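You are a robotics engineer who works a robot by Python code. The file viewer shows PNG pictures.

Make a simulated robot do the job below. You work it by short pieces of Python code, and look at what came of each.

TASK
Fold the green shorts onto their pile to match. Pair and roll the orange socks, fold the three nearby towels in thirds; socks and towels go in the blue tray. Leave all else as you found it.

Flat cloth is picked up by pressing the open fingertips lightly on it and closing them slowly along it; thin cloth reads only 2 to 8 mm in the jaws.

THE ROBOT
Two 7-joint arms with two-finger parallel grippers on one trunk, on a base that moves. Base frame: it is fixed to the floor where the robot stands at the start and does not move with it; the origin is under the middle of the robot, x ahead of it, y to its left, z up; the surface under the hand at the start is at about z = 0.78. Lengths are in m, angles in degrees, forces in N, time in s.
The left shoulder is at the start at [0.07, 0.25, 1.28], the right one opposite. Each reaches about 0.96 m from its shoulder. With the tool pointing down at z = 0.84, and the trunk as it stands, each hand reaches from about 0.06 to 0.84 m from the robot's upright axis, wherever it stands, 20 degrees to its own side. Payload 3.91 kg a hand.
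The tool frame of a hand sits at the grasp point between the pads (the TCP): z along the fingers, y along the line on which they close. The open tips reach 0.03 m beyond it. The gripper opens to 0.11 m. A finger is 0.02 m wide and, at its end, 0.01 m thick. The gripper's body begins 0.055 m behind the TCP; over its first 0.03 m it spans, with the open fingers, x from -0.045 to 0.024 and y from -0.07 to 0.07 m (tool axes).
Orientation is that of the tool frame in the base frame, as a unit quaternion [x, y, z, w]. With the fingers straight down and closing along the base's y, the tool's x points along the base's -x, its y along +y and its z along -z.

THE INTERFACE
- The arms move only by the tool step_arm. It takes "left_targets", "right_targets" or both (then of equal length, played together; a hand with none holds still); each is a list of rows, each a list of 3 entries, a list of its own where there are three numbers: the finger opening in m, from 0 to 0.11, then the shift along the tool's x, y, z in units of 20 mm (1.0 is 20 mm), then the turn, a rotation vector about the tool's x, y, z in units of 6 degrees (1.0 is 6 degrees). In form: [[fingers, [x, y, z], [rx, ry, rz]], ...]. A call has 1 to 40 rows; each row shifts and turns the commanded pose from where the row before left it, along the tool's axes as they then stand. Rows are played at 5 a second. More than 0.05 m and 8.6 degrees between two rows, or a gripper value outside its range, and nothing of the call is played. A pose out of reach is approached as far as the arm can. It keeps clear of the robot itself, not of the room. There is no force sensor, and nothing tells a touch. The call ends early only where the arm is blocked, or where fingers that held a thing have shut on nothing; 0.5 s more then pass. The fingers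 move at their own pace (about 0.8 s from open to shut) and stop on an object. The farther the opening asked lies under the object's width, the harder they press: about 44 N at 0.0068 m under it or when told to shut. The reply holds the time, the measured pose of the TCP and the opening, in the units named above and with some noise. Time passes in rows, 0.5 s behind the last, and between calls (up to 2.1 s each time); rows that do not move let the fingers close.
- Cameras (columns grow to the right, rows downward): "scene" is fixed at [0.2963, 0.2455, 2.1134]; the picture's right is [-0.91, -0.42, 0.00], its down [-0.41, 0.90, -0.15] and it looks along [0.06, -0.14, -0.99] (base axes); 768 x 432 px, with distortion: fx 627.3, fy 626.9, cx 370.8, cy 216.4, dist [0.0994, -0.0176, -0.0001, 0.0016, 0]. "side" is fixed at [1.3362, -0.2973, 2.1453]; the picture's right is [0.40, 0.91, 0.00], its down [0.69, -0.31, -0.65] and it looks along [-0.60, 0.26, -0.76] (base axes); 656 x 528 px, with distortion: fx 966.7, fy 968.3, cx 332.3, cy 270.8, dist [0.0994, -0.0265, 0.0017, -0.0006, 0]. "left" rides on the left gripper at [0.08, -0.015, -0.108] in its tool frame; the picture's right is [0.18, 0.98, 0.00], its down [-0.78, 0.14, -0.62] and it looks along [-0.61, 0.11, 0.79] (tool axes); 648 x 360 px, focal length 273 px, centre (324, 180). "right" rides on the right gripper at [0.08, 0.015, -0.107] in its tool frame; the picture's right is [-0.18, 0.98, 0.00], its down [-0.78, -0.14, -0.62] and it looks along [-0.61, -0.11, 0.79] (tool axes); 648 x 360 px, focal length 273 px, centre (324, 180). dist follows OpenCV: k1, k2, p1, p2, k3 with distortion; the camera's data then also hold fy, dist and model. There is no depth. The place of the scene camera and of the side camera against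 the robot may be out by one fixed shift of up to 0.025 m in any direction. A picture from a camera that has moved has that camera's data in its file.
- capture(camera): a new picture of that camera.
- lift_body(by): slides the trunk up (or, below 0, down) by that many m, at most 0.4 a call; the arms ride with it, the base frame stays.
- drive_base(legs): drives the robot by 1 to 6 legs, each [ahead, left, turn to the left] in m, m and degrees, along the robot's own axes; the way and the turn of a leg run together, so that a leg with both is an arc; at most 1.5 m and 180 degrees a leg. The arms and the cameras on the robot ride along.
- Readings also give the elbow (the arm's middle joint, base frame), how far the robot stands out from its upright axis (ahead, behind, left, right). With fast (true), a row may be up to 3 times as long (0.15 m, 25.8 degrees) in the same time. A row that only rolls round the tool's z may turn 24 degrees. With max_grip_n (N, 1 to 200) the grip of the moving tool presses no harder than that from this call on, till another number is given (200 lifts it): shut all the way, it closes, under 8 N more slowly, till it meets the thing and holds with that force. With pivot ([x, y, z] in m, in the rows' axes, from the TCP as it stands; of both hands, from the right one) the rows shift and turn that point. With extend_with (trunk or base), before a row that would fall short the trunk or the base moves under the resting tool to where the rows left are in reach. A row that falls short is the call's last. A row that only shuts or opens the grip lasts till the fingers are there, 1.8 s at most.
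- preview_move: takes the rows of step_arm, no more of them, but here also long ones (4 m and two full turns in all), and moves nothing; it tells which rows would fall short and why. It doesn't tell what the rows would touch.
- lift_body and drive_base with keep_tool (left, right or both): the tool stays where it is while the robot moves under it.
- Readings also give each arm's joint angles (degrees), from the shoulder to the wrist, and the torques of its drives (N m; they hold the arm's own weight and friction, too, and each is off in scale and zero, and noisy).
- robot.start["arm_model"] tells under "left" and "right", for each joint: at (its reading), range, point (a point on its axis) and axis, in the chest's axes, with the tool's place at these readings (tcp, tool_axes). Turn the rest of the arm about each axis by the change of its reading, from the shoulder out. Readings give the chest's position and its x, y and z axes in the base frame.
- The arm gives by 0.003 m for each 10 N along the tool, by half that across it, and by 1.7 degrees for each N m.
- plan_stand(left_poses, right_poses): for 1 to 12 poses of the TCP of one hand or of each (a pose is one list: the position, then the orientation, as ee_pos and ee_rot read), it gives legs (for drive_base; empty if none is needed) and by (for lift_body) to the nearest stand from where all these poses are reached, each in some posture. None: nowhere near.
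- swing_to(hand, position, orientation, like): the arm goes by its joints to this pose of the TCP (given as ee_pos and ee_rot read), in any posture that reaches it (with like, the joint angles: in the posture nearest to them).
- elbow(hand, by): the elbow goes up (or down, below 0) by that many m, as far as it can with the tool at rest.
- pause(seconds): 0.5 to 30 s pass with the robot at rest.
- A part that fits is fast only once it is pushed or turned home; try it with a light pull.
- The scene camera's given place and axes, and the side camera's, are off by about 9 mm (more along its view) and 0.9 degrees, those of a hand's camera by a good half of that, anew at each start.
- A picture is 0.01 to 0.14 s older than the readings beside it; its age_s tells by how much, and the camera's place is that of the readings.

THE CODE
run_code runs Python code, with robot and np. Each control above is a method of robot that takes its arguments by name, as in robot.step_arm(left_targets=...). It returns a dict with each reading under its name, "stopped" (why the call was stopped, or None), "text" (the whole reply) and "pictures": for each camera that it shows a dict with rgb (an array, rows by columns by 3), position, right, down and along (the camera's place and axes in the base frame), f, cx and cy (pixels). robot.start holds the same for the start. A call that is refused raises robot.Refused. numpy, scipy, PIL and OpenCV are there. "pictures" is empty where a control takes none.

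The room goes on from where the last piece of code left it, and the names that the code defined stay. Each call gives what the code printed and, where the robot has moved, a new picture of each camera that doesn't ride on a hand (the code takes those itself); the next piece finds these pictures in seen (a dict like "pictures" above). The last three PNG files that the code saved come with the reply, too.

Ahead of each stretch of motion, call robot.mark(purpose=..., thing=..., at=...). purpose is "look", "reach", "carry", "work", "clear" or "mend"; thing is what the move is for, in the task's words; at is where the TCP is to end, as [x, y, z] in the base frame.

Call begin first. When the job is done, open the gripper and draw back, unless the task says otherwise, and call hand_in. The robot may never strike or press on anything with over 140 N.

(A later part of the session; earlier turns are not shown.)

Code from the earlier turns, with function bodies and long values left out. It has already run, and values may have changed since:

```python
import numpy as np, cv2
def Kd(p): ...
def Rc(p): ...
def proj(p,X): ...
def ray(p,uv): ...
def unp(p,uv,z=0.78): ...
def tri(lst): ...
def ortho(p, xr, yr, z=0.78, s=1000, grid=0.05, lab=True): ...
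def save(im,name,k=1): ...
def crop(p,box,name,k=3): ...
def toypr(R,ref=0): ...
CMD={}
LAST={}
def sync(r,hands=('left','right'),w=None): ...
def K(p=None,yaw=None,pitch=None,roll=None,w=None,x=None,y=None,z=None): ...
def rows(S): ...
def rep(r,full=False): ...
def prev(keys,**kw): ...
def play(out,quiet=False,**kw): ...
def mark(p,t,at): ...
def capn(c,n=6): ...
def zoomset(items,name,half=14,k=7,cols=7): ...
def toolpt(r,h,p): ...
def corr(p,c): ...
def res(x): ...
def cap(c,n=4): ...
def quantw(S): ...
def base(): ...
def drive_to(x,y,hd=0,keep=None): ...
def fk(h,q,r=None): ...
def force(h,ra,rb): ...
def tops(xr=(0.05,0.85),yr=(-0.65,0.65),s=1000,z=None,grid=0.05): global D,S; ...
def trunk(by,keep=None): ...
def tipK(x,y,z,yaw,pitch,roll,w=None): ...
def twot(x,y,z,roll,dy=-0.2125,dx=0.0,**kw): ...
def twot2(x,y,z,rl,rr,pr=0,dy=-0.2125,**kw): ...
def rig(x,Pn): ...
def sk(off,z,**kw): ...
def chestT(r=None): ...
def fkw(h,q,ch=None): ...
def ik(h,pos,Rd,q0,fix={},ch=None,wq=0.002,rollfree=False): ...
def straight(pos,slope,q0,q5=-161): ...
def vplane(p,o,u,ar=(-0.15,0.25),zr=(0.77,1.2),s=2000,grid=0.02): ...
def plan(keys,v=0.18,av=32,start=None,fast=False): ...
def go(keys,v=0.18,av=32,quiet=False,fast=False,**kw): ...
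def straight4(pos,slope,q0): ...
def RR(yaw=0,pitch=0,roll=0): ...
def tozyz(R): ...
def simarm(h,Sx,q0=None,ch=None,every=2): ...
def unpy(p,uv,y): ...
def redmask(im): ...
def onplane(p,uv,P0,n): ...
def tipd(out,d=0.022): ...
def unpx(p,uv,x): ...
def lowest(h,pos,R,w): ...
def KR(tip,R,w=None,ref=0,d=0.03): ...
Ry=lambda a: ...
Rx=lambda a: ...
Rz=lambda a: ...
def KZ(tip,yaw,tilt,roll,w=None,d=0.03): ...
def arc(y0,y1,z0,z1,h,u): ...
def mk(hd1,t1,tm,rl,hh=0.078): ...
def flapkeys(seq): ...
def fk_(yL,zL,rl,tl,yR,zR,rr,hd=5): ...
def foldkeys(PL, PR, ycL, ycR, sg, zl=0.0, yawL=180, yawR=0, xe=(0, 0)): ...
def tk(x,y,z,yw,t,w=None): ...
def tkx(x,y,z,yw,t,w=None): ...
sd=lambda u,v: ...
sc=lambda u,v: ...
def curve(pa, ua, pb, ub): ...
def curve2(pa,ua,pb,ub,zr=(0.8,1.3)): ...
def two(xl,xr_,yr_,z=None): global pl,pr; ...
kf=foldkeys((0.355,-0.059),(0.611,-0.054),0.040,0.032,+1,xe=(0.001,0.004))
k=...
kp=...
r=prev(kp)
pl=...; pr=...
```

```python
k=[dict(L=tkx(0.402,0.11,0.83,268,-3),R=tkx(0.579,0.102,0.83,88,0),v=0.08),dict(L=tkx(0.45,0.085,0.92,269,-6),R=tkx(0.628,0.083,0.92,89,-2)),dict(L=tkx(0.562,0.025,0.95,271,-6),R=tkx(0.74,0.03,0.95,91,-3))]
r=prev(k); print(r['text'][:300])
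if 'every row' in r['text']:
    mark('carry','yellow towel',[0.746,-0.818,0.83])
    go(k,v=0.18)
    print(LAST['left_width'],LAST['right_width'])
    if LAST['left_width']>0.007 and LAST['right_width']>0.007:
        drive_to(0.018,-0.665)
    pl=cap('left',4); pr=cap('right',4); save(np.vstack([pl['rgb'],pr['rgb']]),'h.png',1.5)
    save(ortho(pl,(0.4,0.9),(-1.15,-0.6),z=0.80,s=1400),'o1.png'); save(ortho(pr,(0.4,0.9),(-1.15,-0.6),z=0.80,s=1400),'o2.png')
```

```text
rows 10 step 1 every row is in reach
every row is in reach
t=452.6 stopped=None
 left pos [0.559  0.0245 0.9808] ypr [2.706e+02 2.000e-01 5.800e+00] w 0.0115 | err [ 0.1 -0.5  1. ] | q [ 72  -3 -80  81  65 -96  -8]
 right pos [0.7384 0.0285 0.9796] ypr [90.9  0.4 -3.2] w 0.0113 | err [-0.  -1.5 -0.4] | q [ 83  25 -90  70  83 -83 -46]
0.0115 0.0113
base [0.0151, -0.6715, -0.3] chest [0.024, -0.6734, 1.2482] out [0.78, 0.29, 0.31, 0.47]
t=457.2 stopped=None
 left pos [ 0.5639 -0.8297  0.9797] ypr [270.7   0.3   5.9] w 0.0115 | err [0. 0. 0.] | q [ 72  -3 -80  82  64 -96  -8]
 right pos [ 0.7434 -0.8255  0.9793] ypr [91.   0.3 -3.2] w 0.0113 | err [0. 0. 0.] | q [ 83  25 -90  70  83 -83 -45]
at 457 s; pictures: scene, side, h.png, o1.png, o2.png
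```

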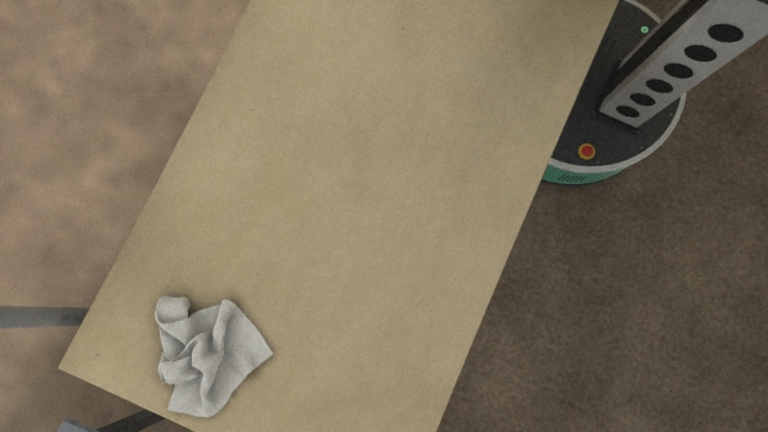

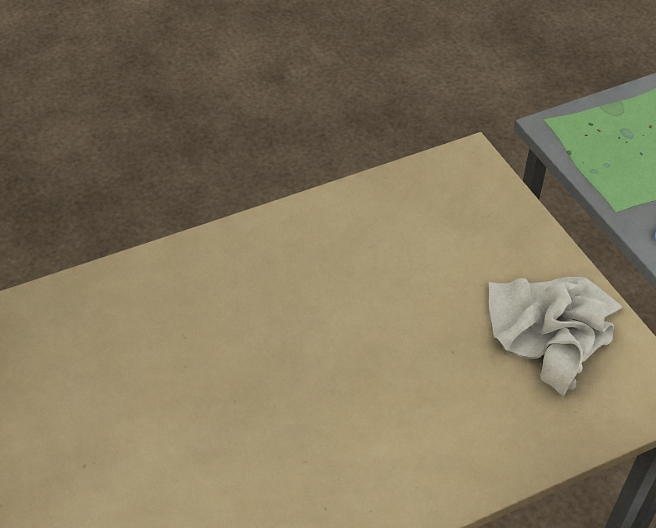

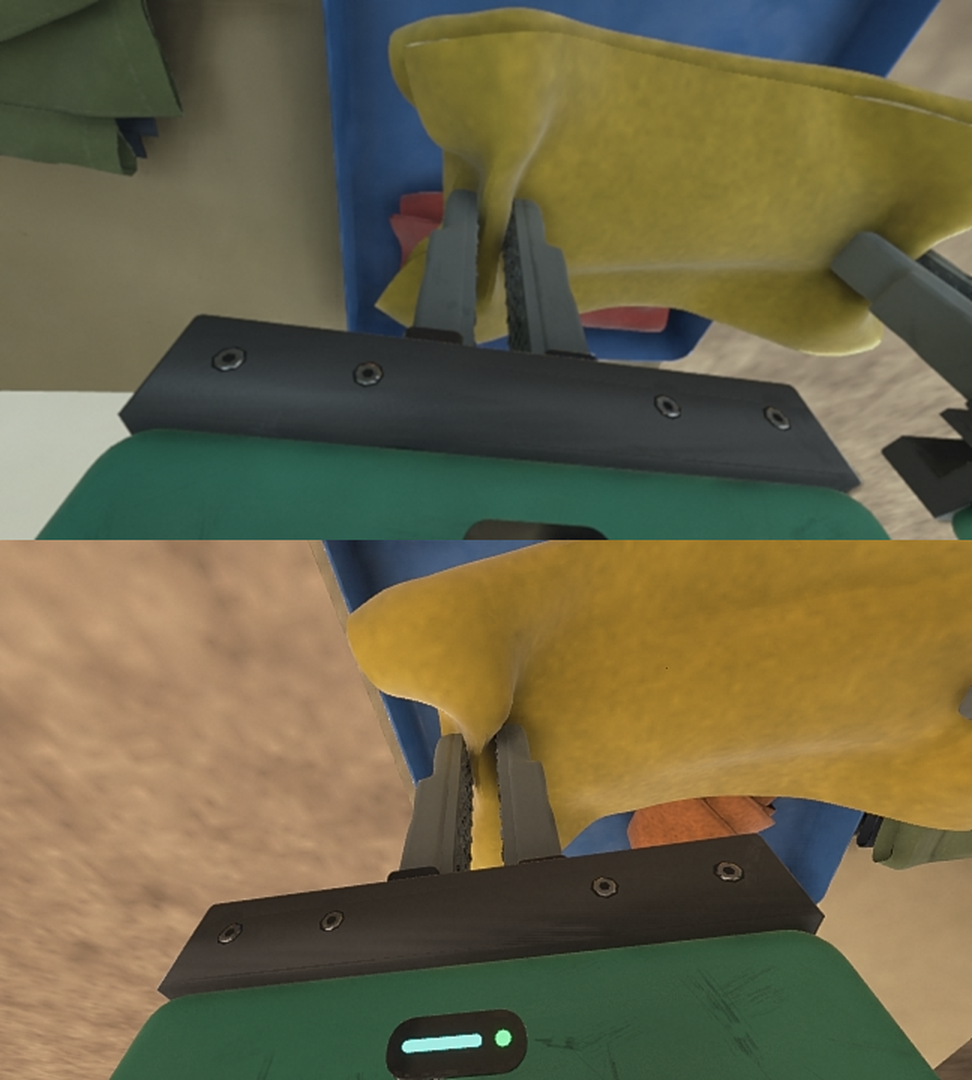

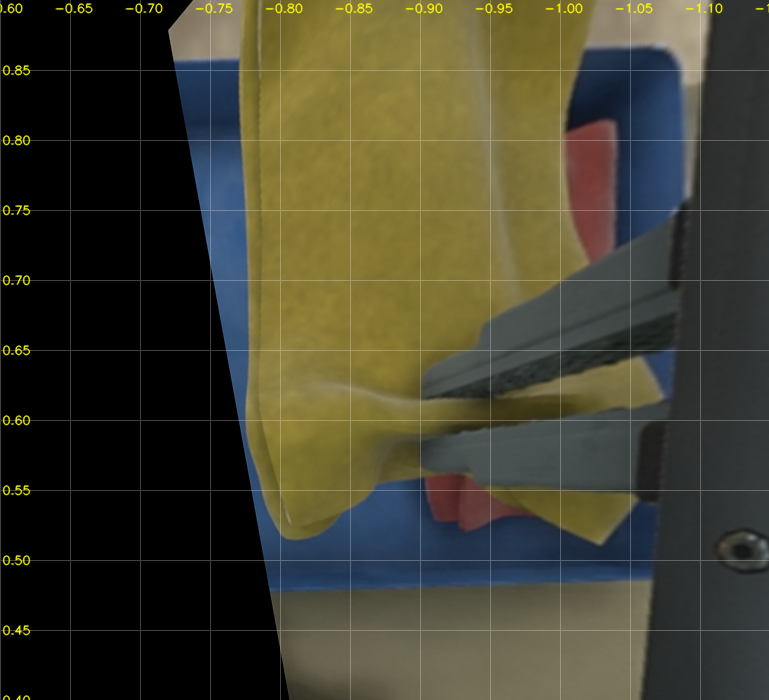

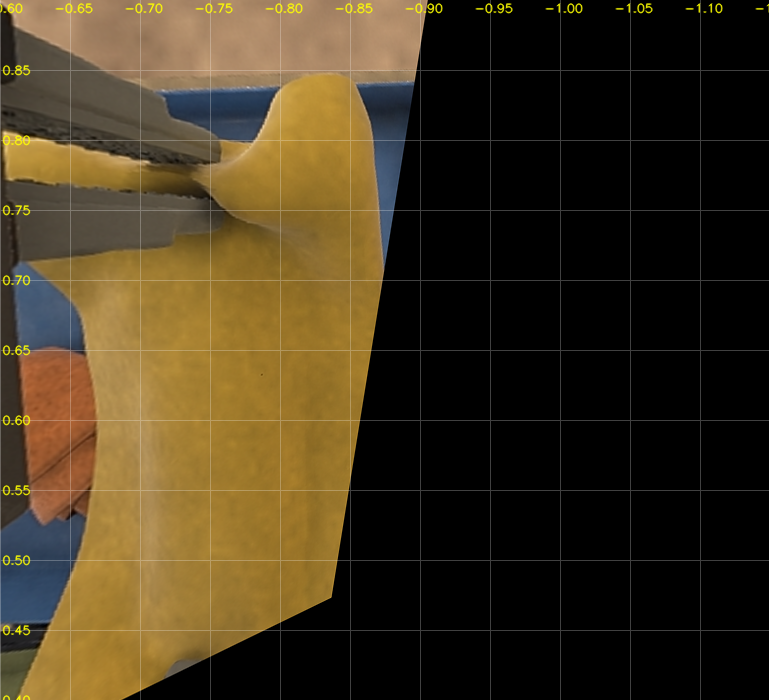

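```python
CMD['left'][3]=CMD['left'][3]%360
k=[dict(L=tkx(0.570,-0.820,0.87,271,-4),R=tkx(0.748,-0.816,0.87,91,-2),v=0.14),dict(L=tkx(0.570,-0.820,0.801,271,0),R=tkx(0.748,-0.816,0.802,91,0),v=0.07)]
r=prev(k); print(r['text'][:300])
if 'every row' in r['text']:
    go(k)
    pl=cap('left',4); pr=cap('right',4); save(np.vstack([pl['rgb'],pr['rgb']]),'h.png',1.5)
```

```text
rows 8 step 1 every row is in reach
every row is in reach
t=459.2 stopped=None
 left pos [ 0.5698 -0.8208  0.8312] ypr [2.707e+02 0.000e+00 2.000e-01] w 0.0114 | err [-0.2 -0.8  0.2] | q [ 62  -4 -85  69  61 -86 -16]
 right pos [ 0.7476 -0.8158  0.8321] ypr [90.9 -0.  -0.3] w 0.0112 | err [-0.4  0.2  0.1] | q [ 72  17 -92  55  80 -74 -51]
at 459 s; pictures: scene, side, h.png
```

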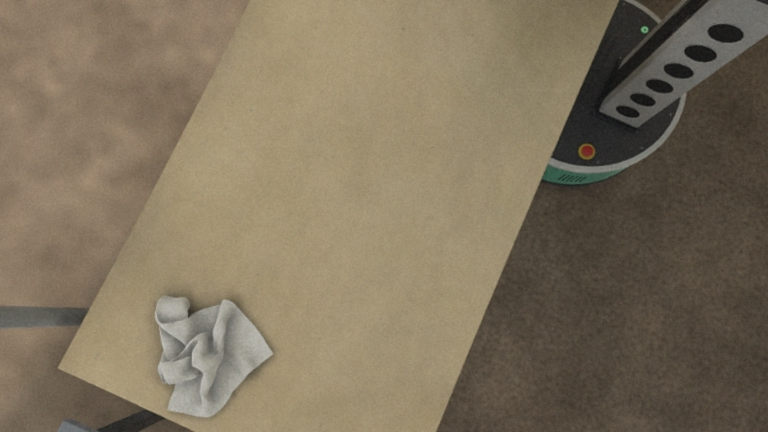

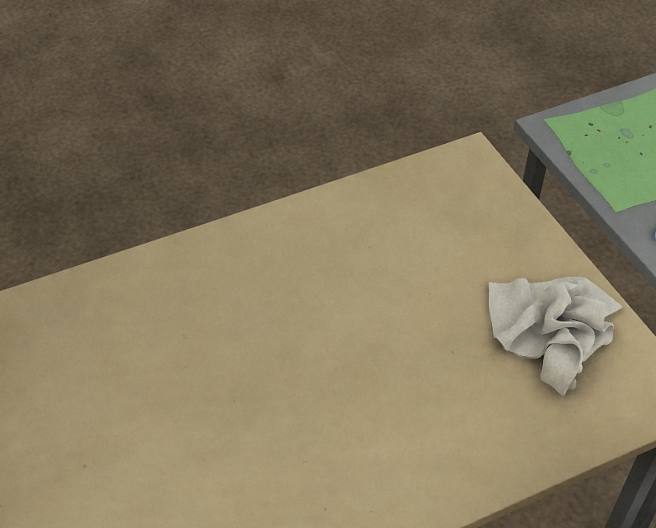

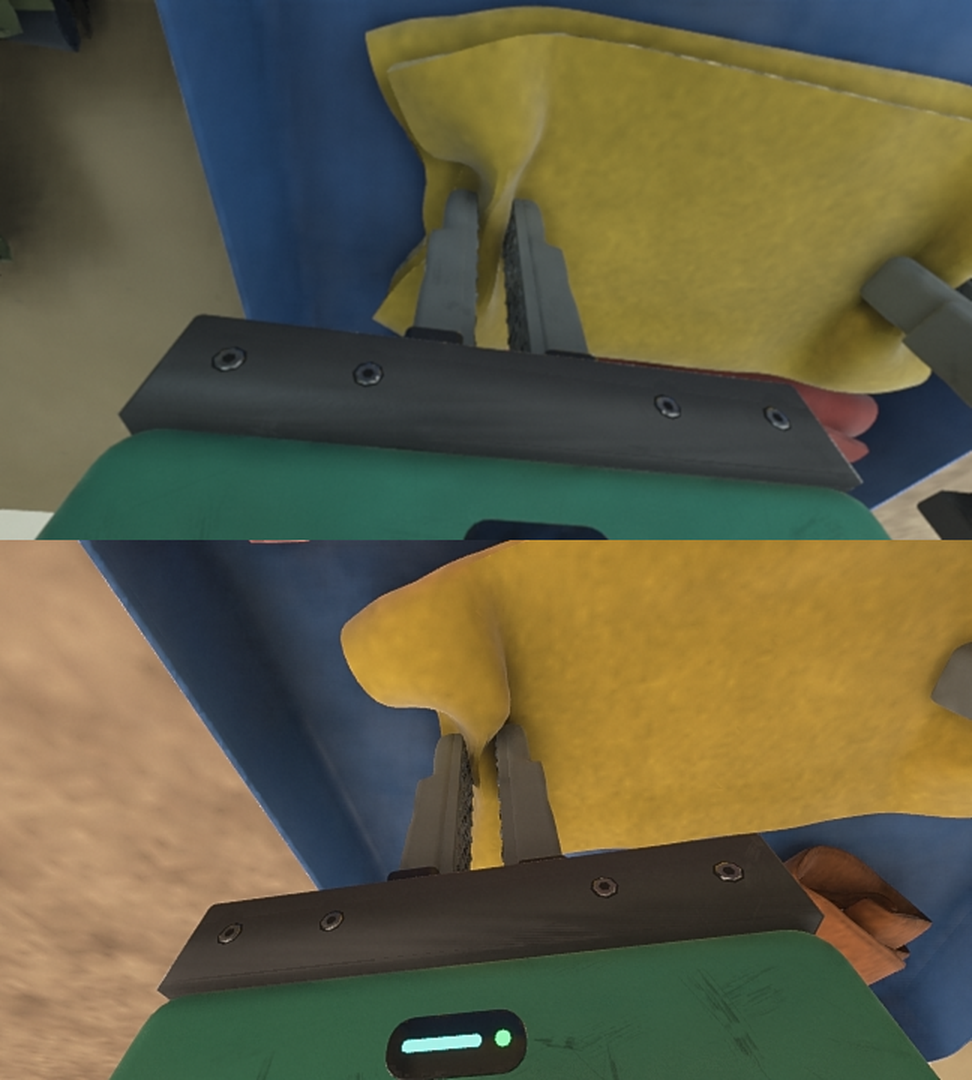

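```python
mark('clear','yellow towel',[0.73,-0.82,0.97])
go([dict(L=K(z=0.8225),R=K(z=0.8235),v=0.04,stop=True),dict(L=K(x=0.553,w=0.05),R=K(x=0.765,w=0.05),t=1.4)])
k=[dict(L=K((0.553,-0.818,0.87)),R=K((0.765,-0.816,0.87)),v=0.1),
   dict(L=K((0.54,-0.74,0.98),yaw=270,pitch=-5),R=K((0.73,-0.85,0.98),yaw=90,pitch=-15))]
go(k)
pl=cap('left',4); pr=cap('right',4); save(np.vstack([pl['rgb'],pr['rgb']]),'h.png',2)
save(ortho(pl,(0.45,0.87),(-1.1,-0.6),z=0.80,s=1800),'o1.png'); save(ortho(pr,(0.45,0.87),(-1.0,-0.5),z=0.80,s=1800),'o2.png')
```

```text
t=461.3 stopped=None
 left pos [ 0.554  -0.8206  0.8254] ypr [2.71e+02 1.00e-01 2.00e-01] w 0.0498 | err [ 1.  -0.6  2.9] | q [ 61  -3 -86  71  60 -85 -14]
 right pos [ 0.7638 -0.8166  0.8258] ypr [90.8  0.3  0.5] w 0.0502 | err [-1.2 -0.6  2.3] | q [ 72  14 -91  47  81 -74 -56]
t=463.1 stopped=None
 left pos [ 0.5399 -0.7405  0.9803] ypr [ 2.699e+02 -4.800e+00  2.000e-01] w 0.0501 | err [-0.1 -0.5  0.3] | q [  74    8  -83   93   73 -100   -6]
 right pos [ 0.7289 -0.8504  0.9803] ypr [ 90.4 -15.    0.2] w 0.0500 | err [-1.1 -0.4  0.3] | q [ 86  22 -95  70  79 -93 -42]
at 463 s; pictures: scene, side, h.png, o1.png, o2.png
```

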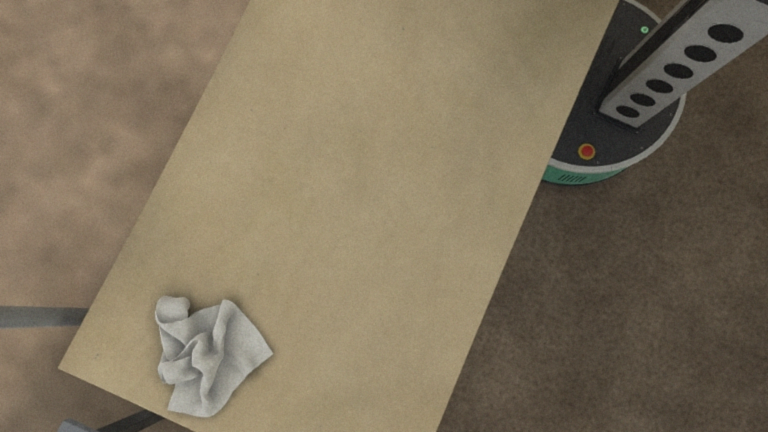

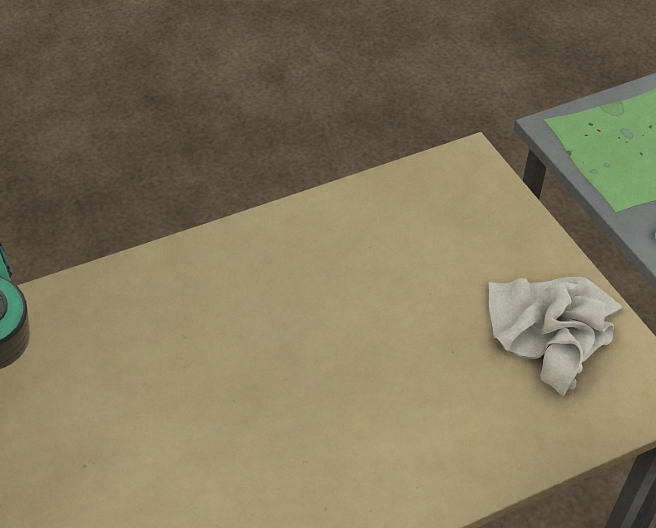

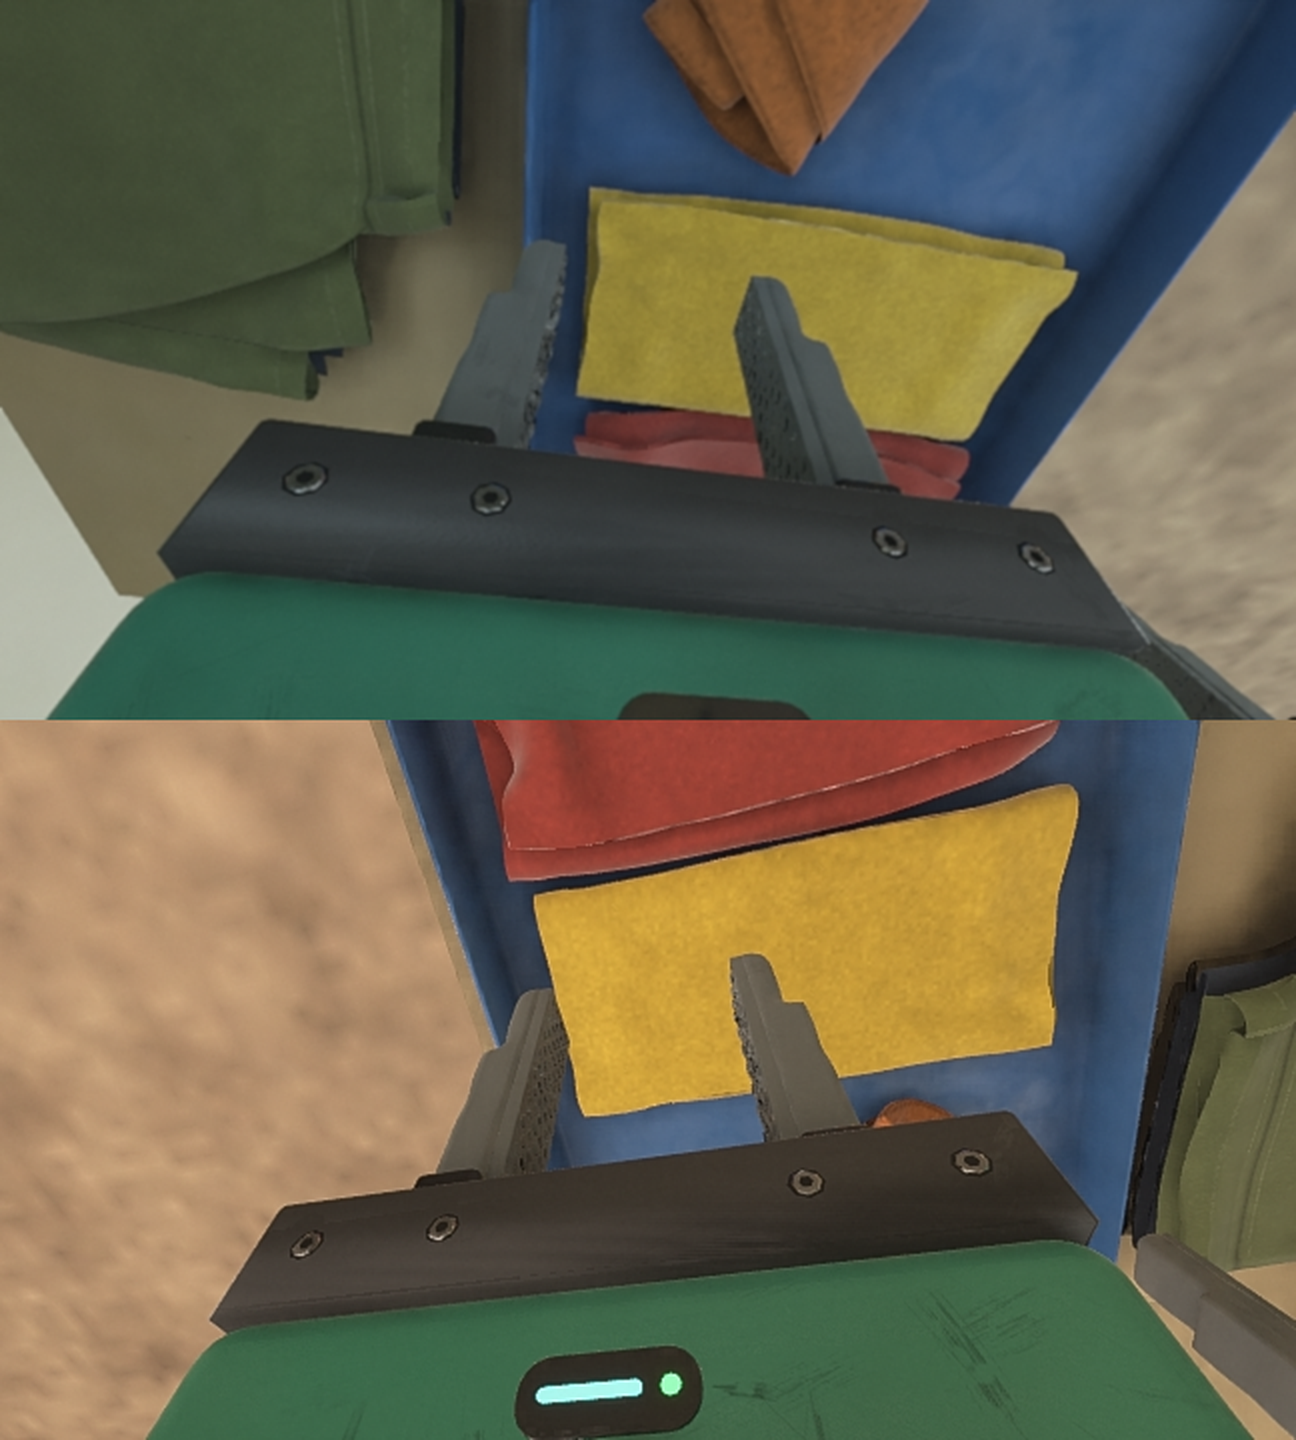

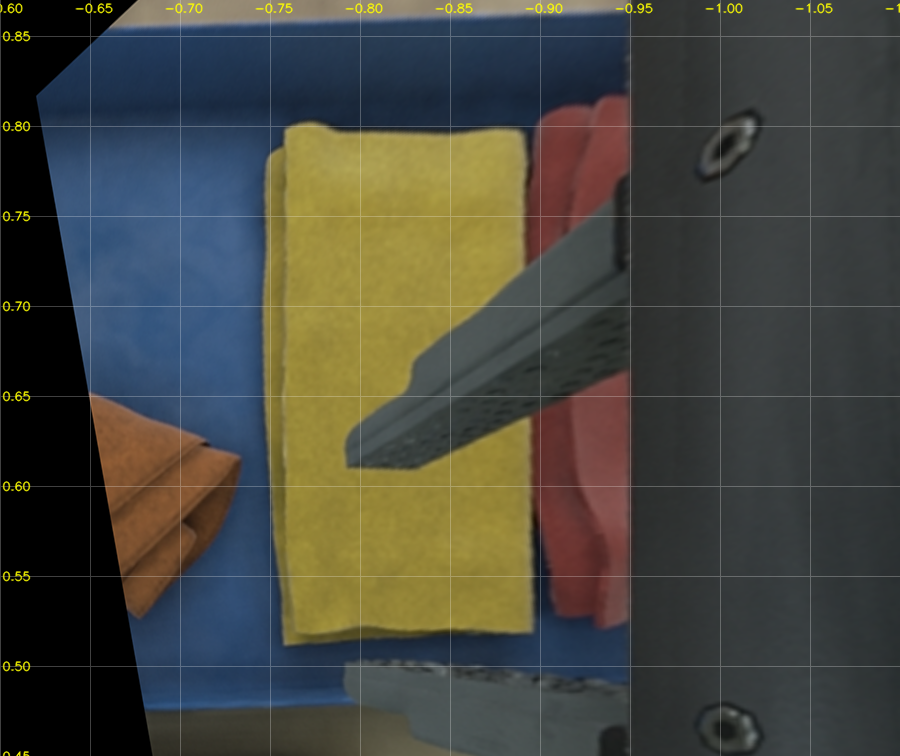

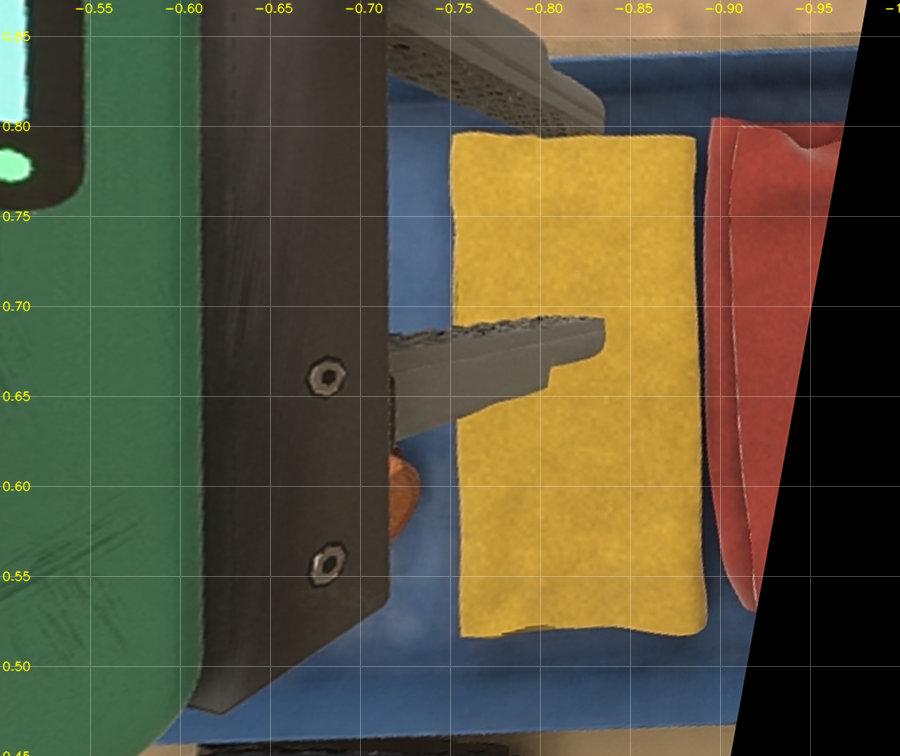

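```python
b=base(); off=np.array([b[0]+0.08,b[1]-0.245,0])
k=[dict(L=K((0.60,-0.52,0.98),yaw=240,pitch=0),R=K((0.68,-0.76,0.98),yaw=82,pitch=-6)),
   dict(L=K(np.array([0.575,0.55,0.94])+off,yaw=200,pitch=0,roll=0,w=0.038),R=K(np.array([0.47,0.385,0.94])+off,yaw=67,pitch=0,roll=0,w=0.042))]
r=prev(k,v=0.25); print(r['text'][:300])
if 'every row' in r['text']:
    mark('reach','white towel',[0.475,0.404,0.812])
    go(k,v=0.25)
    drive_to(-0.08,0.25)
    pl=cap('left',4); pr=cap('right',4); save(np.vstack([pl['rgb'],pr['rgb']]),'h.png',2)
    save(ortho(pl,(0.42,0.72),(0.33,0.63),z=0.786,s=2800,grid=0.02),'o1.png'); save(ortho(pr,(0.42,0.72),(0.33,0.63),z=0.786,s=2800,grid=0.02),'o2.png')
```

```text
rows 15 step 1 every row is in reach
every row is in reach
t=467.2 stopped=None
 left pos [ 0.6701 -0.3672  0.94  ] ypr [2.001e+02 1.000e-01 1.000e-01] w 0.0382 | err [ 0.1 -0.8  0. ] | q [  73   47  -82   86   79  -85 -120]
 right pos [ 0.5643 -0.5322  0.9406] ypr [67.3 -0.1  0.1] w 0.0420 | err [-0.7 -0.8  0.6] | q [ 78  -2 -92  78  78 -86  13]
base [-0.0752, 0.2434, -0.7] chest [-0.0657, 0.2471, 1.248] out [0.75, 0.29, 0.61, 0.31]
t=472.6 stopped=None
 left pos [0.5825 0.5477 0.9396] ypr [2.e+02 1.e-01 1.e-01] w 0.0382 | err [0. 0. 0.] | q [  73   47  -82   86   79  -85 -120]
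 right pos [0.4754 0.3831 0.9401] ypr [67.  -0.1  0.1] w 0.0420 | err [0. 0. 0.] | q [ 78  -2 -92  78  78 -86  13]
at 473 s; pictures: scene, side, h.png, o1.png, o2.png
```

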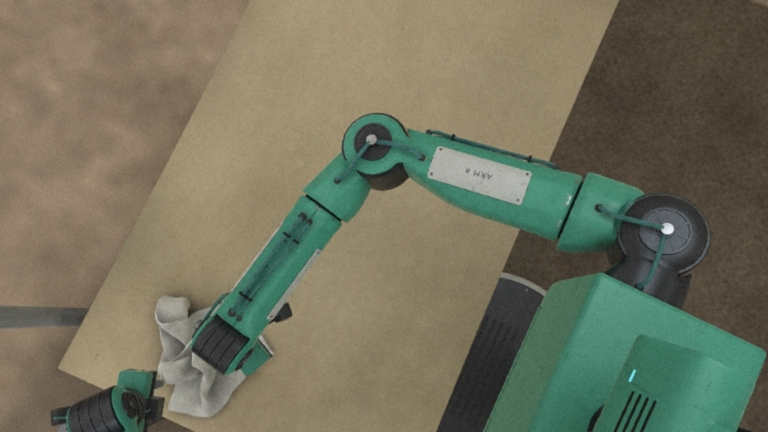

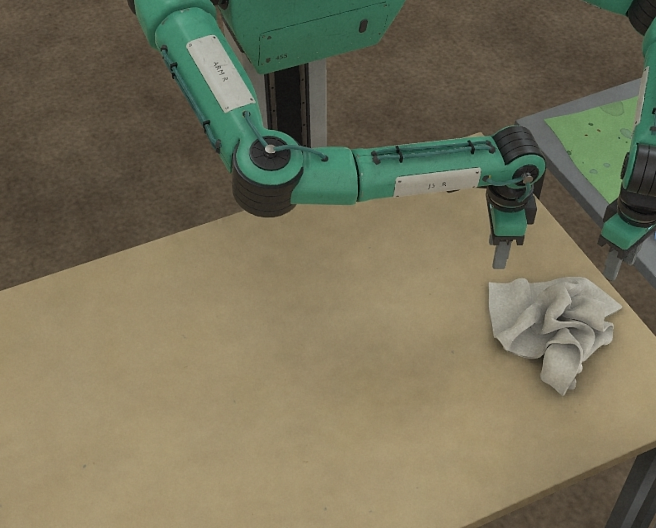

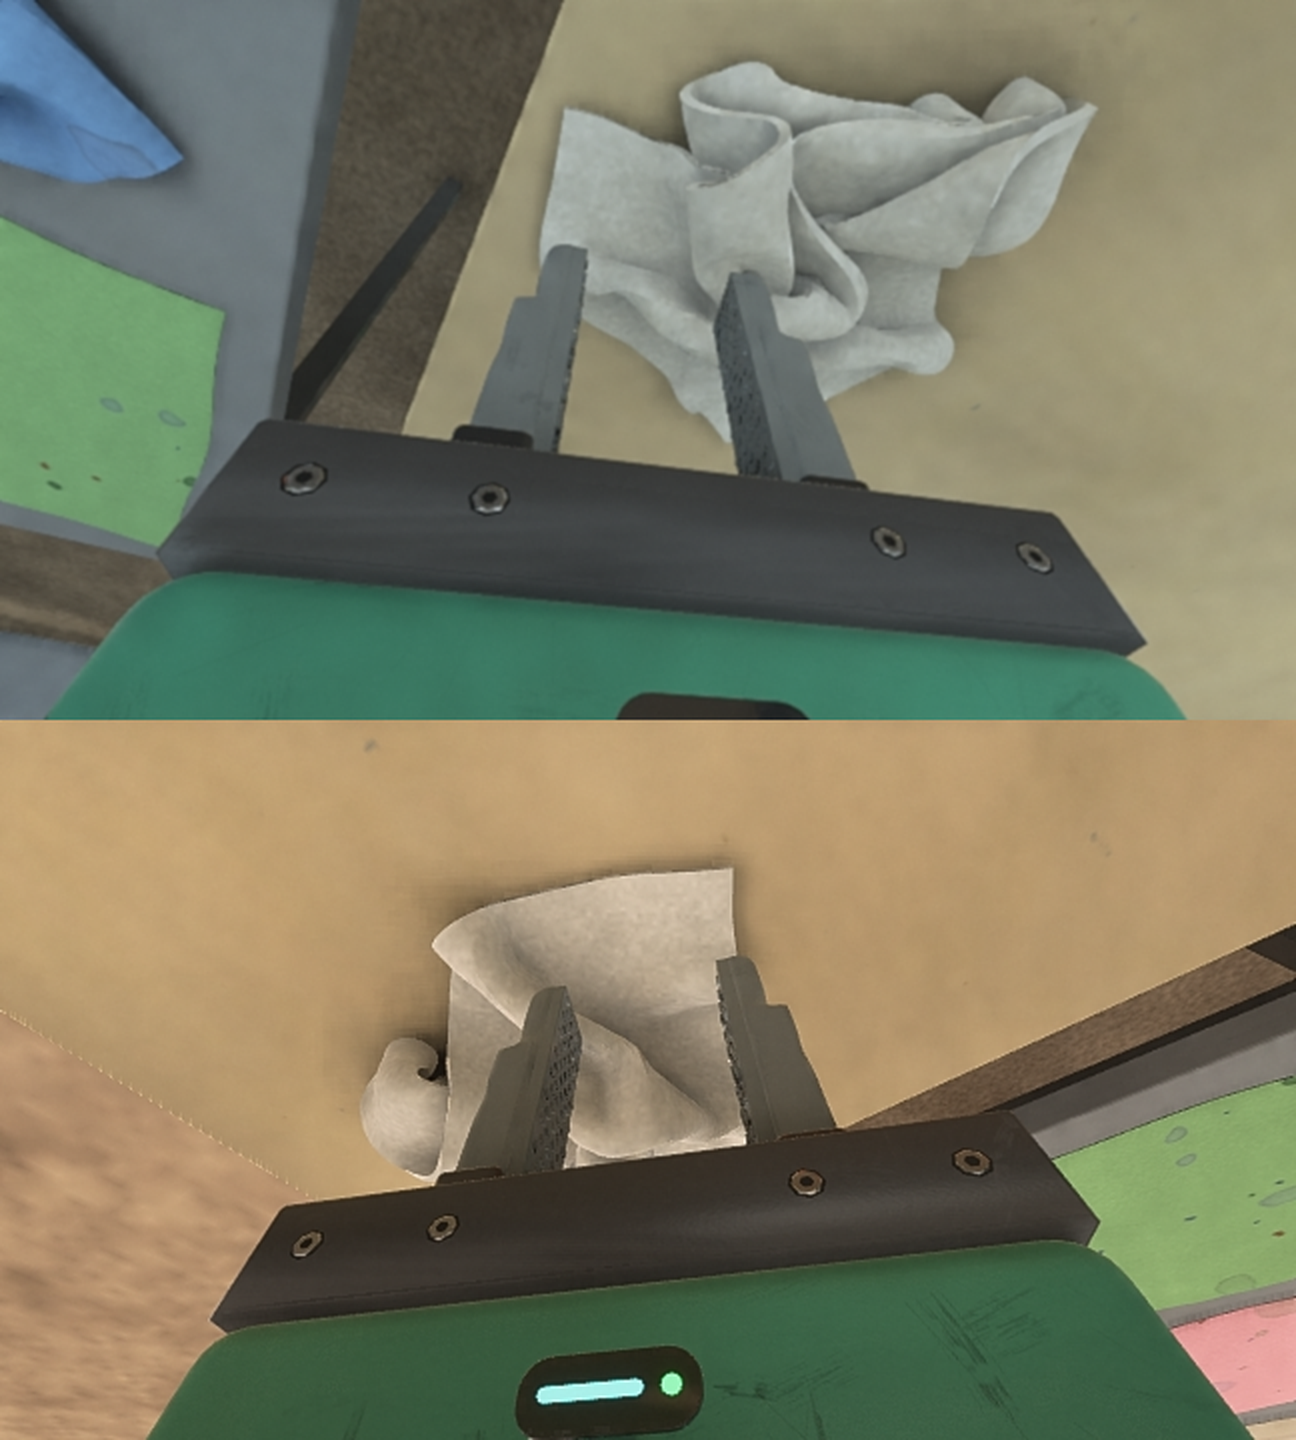

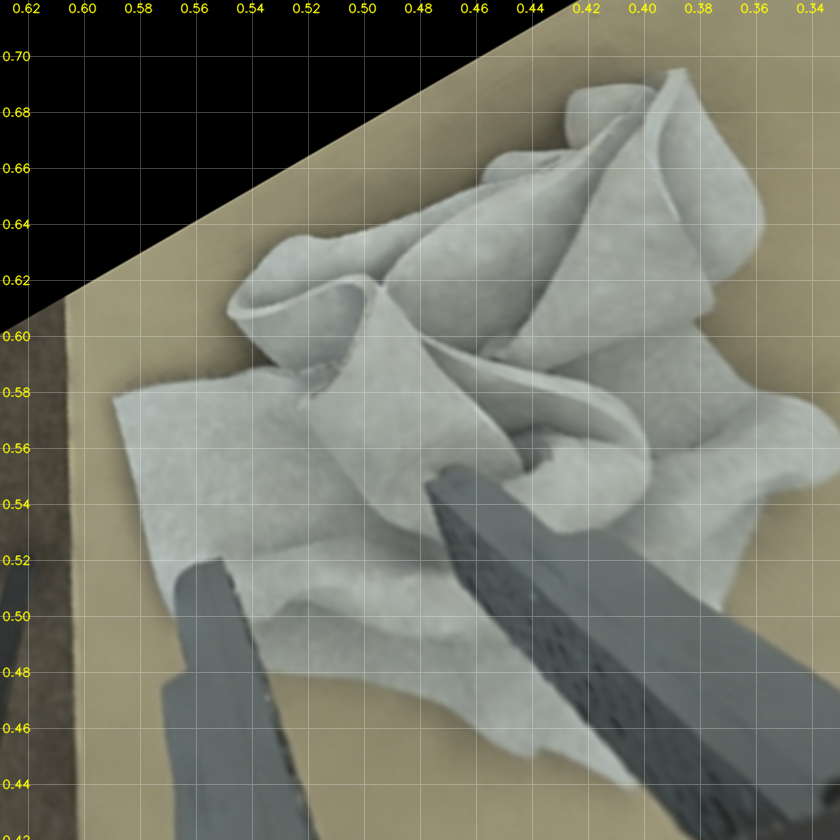

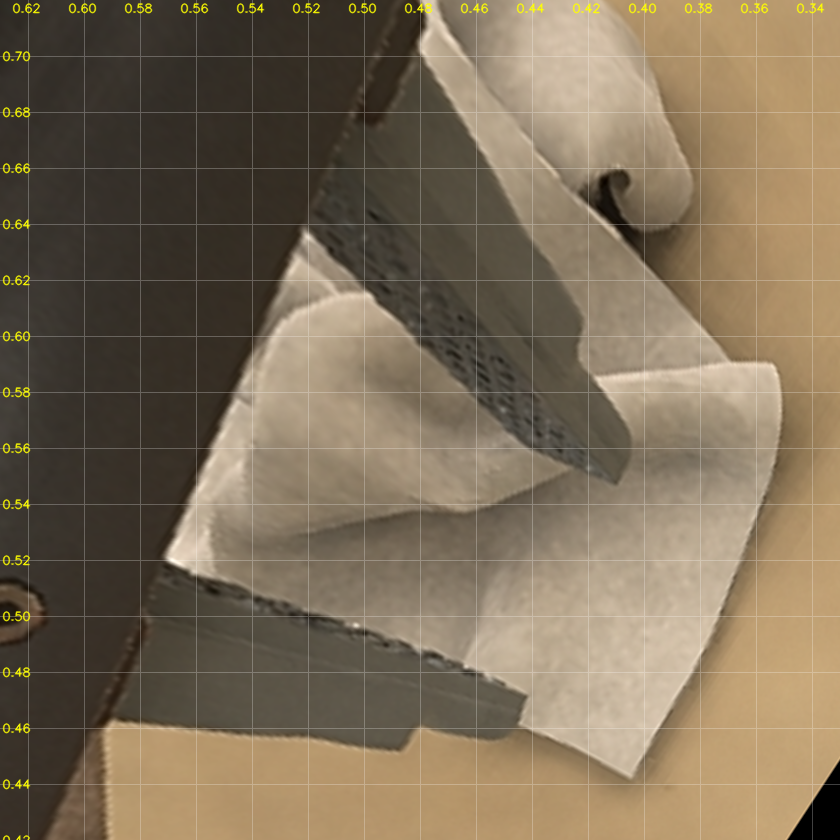

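```python
kp=[dict(L=K((0.571,0.558,0.85),yaw=191,w=0.04),R=K((0.473,0.400,0.85),yaw=61,w=0.042)),dict(L=K(z=0.822),R=K(z=0.823),v=0.1),dict(L=K(z=0.8108),R=K(z=0.812),v=0.04,stop=True),
    dict(L=K(x=0.5735,y=0.545,w=0.0),R=K(x=0.485,y=0.394,w=0.0),t=1.6),dict(L=K(w=0.0),R=K(w=0.0),t=0.2)]
r=prev(kp); print(r['text'][:400])
if 'every row' in r['text']:
    mark('reach','white towel',[0.485,0.394,0.812])
    go(kp)
    pl=cap('left',4); pr=cap('right',4); save(np.vstack([pl['rgb'],pr['rgb']]),'h.png',1.5)
```

```text
rows 15 step 1 every row is in reach
every row is in reach
t=475.6 stopped=None
 left pos [0.574  0.5457 0.8149] ypr [191.  -0.   0.] w 0.0040 | err [0.5 0.7 4.1] | q [  64   43  -85   79   73  -74 -131]
 right pos [0.4834 0.395  0.8152] ypr [60.8 -0.   0. ] w 0.0040 | err [-1.6  1.   3.2] | q [ 68  -6 -97  64  72 -77  13]
at 476 s; pictures: scene, side, h.png
```

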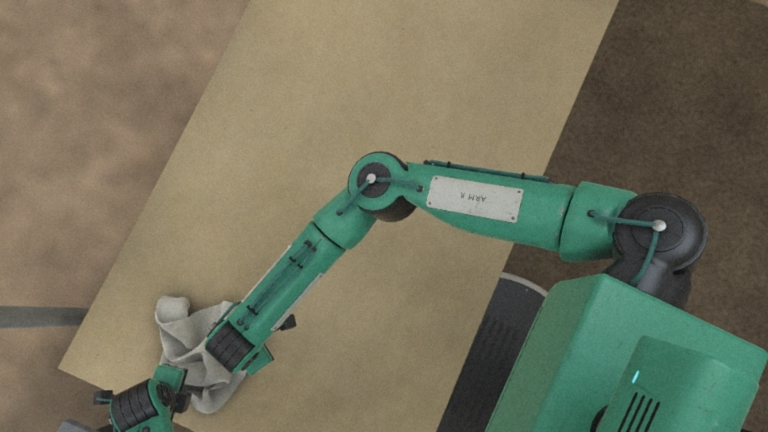

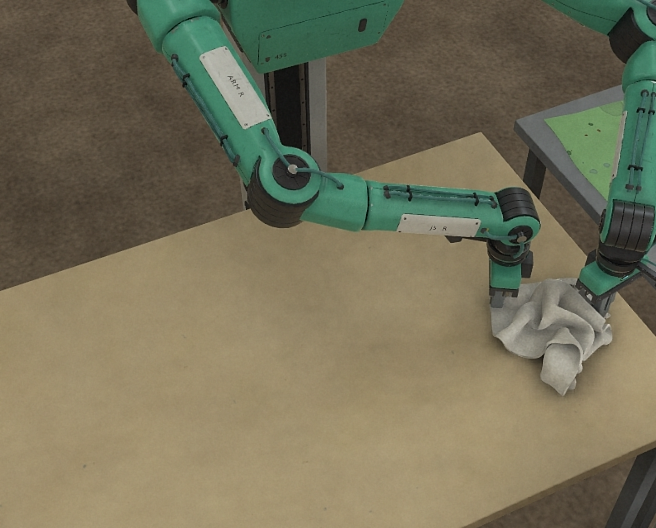

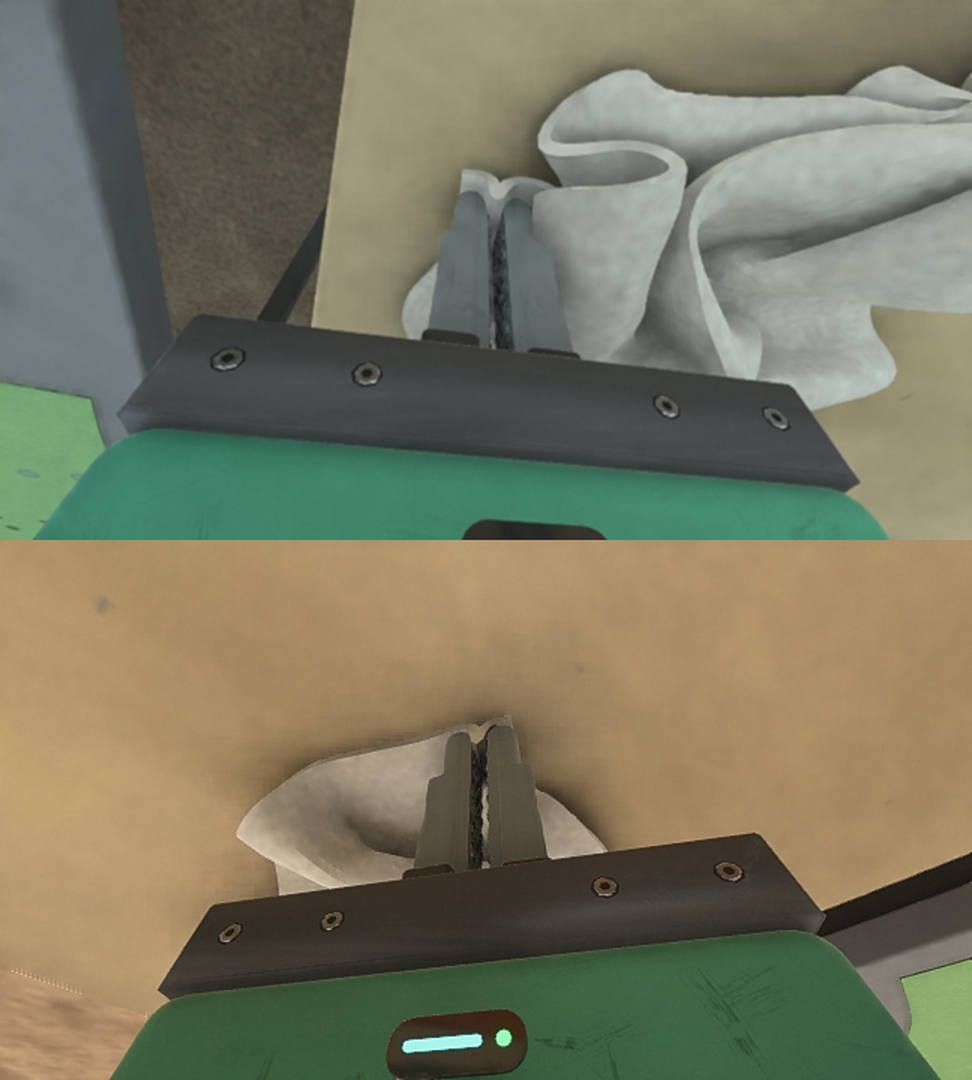

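```python
k=[dict(L=tkx(0.574,0.54,0.82,198,0),R=tkx(0.49,0.385,0.82,63,0),v=0.1),
   dict(L=tkx(0.572,0.51,0.95,235,-5),R=tkx(0.53,0.305,0.95,78,-5)),
   dict(L=tkx(0.585,0.44,1.11,262,-20),R=tkx(0.578,0.205,1.11,88,-20)),
   dict(L=tkx(0.60,0.352,1.20,270,-32),R=tkx(0.60,0.108,1.20,90,-32))]
out=plan(k,v=0.2,av=36); print(tipd(out,0.028)); simarm('left',out['left'],every=5); simarm('right',out['right'],every=5)
r=prev(k,v=0.2,av=36); print(r['text'][:400])
if 'every row' in r['text']:
    mark('carry','white towel',[0.584,0.108,1.225])
    go(k,v=0.2,av=36)
    D=cap('side');pl=cap('left',4); pr=cap('right',4); save(np.vstack([pl['rgb'],pr['rgb']]),'h.png',1.5); crop(D,(300,130,600,420),'c1.png',3)
```

```text
[0.175 0.175 0.176 0.179 0.183 0.19  0.198 0.206 0.213 0.219 0.224 0.229
 0.233 0.238 0.241 0.243 0.244]
0 [  64   42  -85   77   74  -73 -132] elbow [0.28 0.74 1.11] err 0.000 0.0
5 [  70   45  -81   88   75  -83 -100] elbow [0.28 0.76 1.15] err 0.000 0.0
10 [ 78  45 -73  99  74 -91 -57] elbow [0.29 0.76 1.19] err 0.000 0.0
15 [ 89  32 -70 101  65 -98 -27] elbow [0.35 0.69 1.25] err 0.000 0.0
16 [ 90  30 -70 101  64 -98 -26] elbow [0.36 0.68 1.26] err 0.000 0.0
0 [ 67  -7 -97  62  72 -76  11] elbow [0.36 0.06 1.1 ] err 0.000 0.0
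5 [ 76   1 -93  75  76 -83   4] elbow [ 0.38 -0.    1.15] err 0.000 0.0
10 [ 89  15 -89  89  78 -88 -11] elbow [ 0.39 -0.09  1.24] err 0.000 0.0
15 [100  33 -84 100  73 -88 -23] elbow [ 0.33 -0.21  1.31] err 0.000 0.0
16 [101  35 -84 101  72 -87 -25] elbow [ 0.33 -0.22  1.32] err 0.000 0.0
rows 16 step 1 every row is in reach
every row is in reach
t=480.0 stopped=None
 left pos [0.5831 0.3516 1.2251] ypr [269.6  -0.   31.9] w 0.0038 | err [-1.  -0.4 -0.3] | q [ 91  31 -69 102  64 -98 -25]
 right pos [0.5833 0.1079 1.2253] ypr [ 90.   -0.2 -32. ] w 0.0038 | err [-0.8 -0.1 -0.1] | q [102  35 -84 102  73 -87 -24]
at 480 s; pictures: scene, side, h.png, c1.png
```

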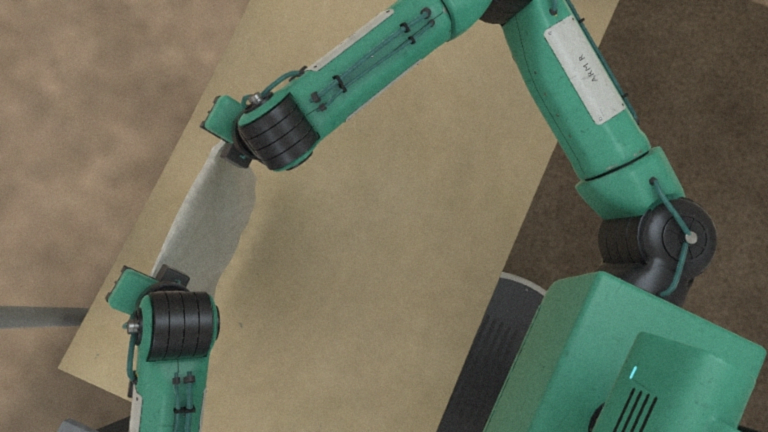

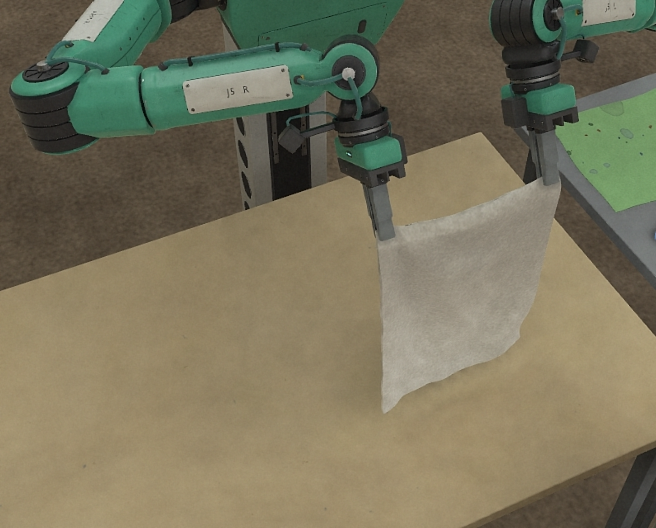

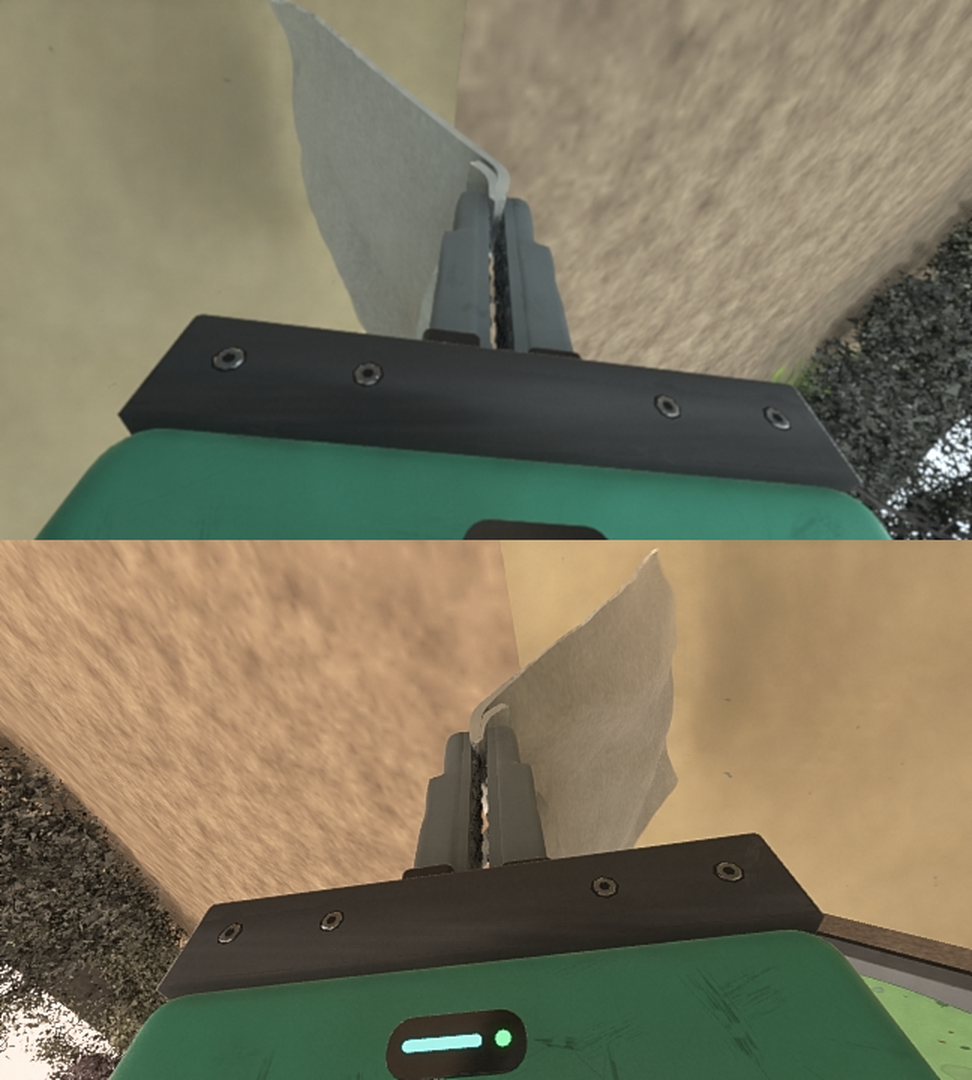

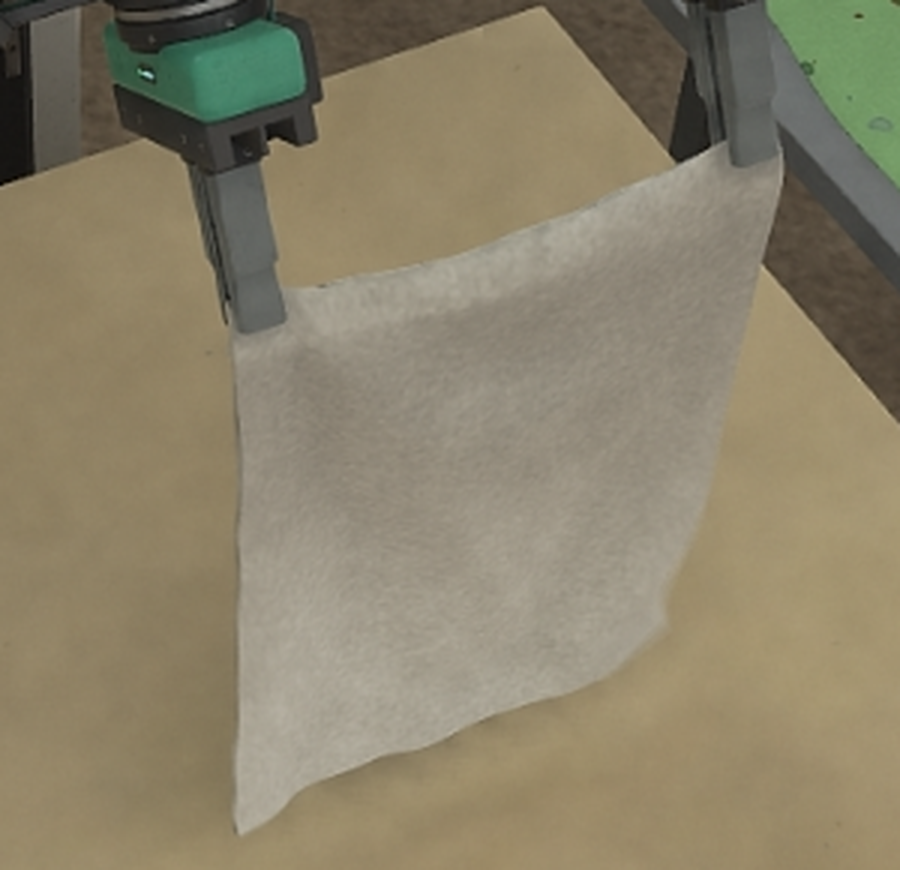

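```python
D=cap('side');pl=cap('left',4); pr=cap('right',4); crop(D,(350,280,560,430),'c1.png',5); crop(pr,(300,0,480,220),'c2.png',4); crop(pl,(160,0,340,220),'c3.png',4)
```

```text
at 483 s; pictures: c1.png, c2.png, c3.png
```

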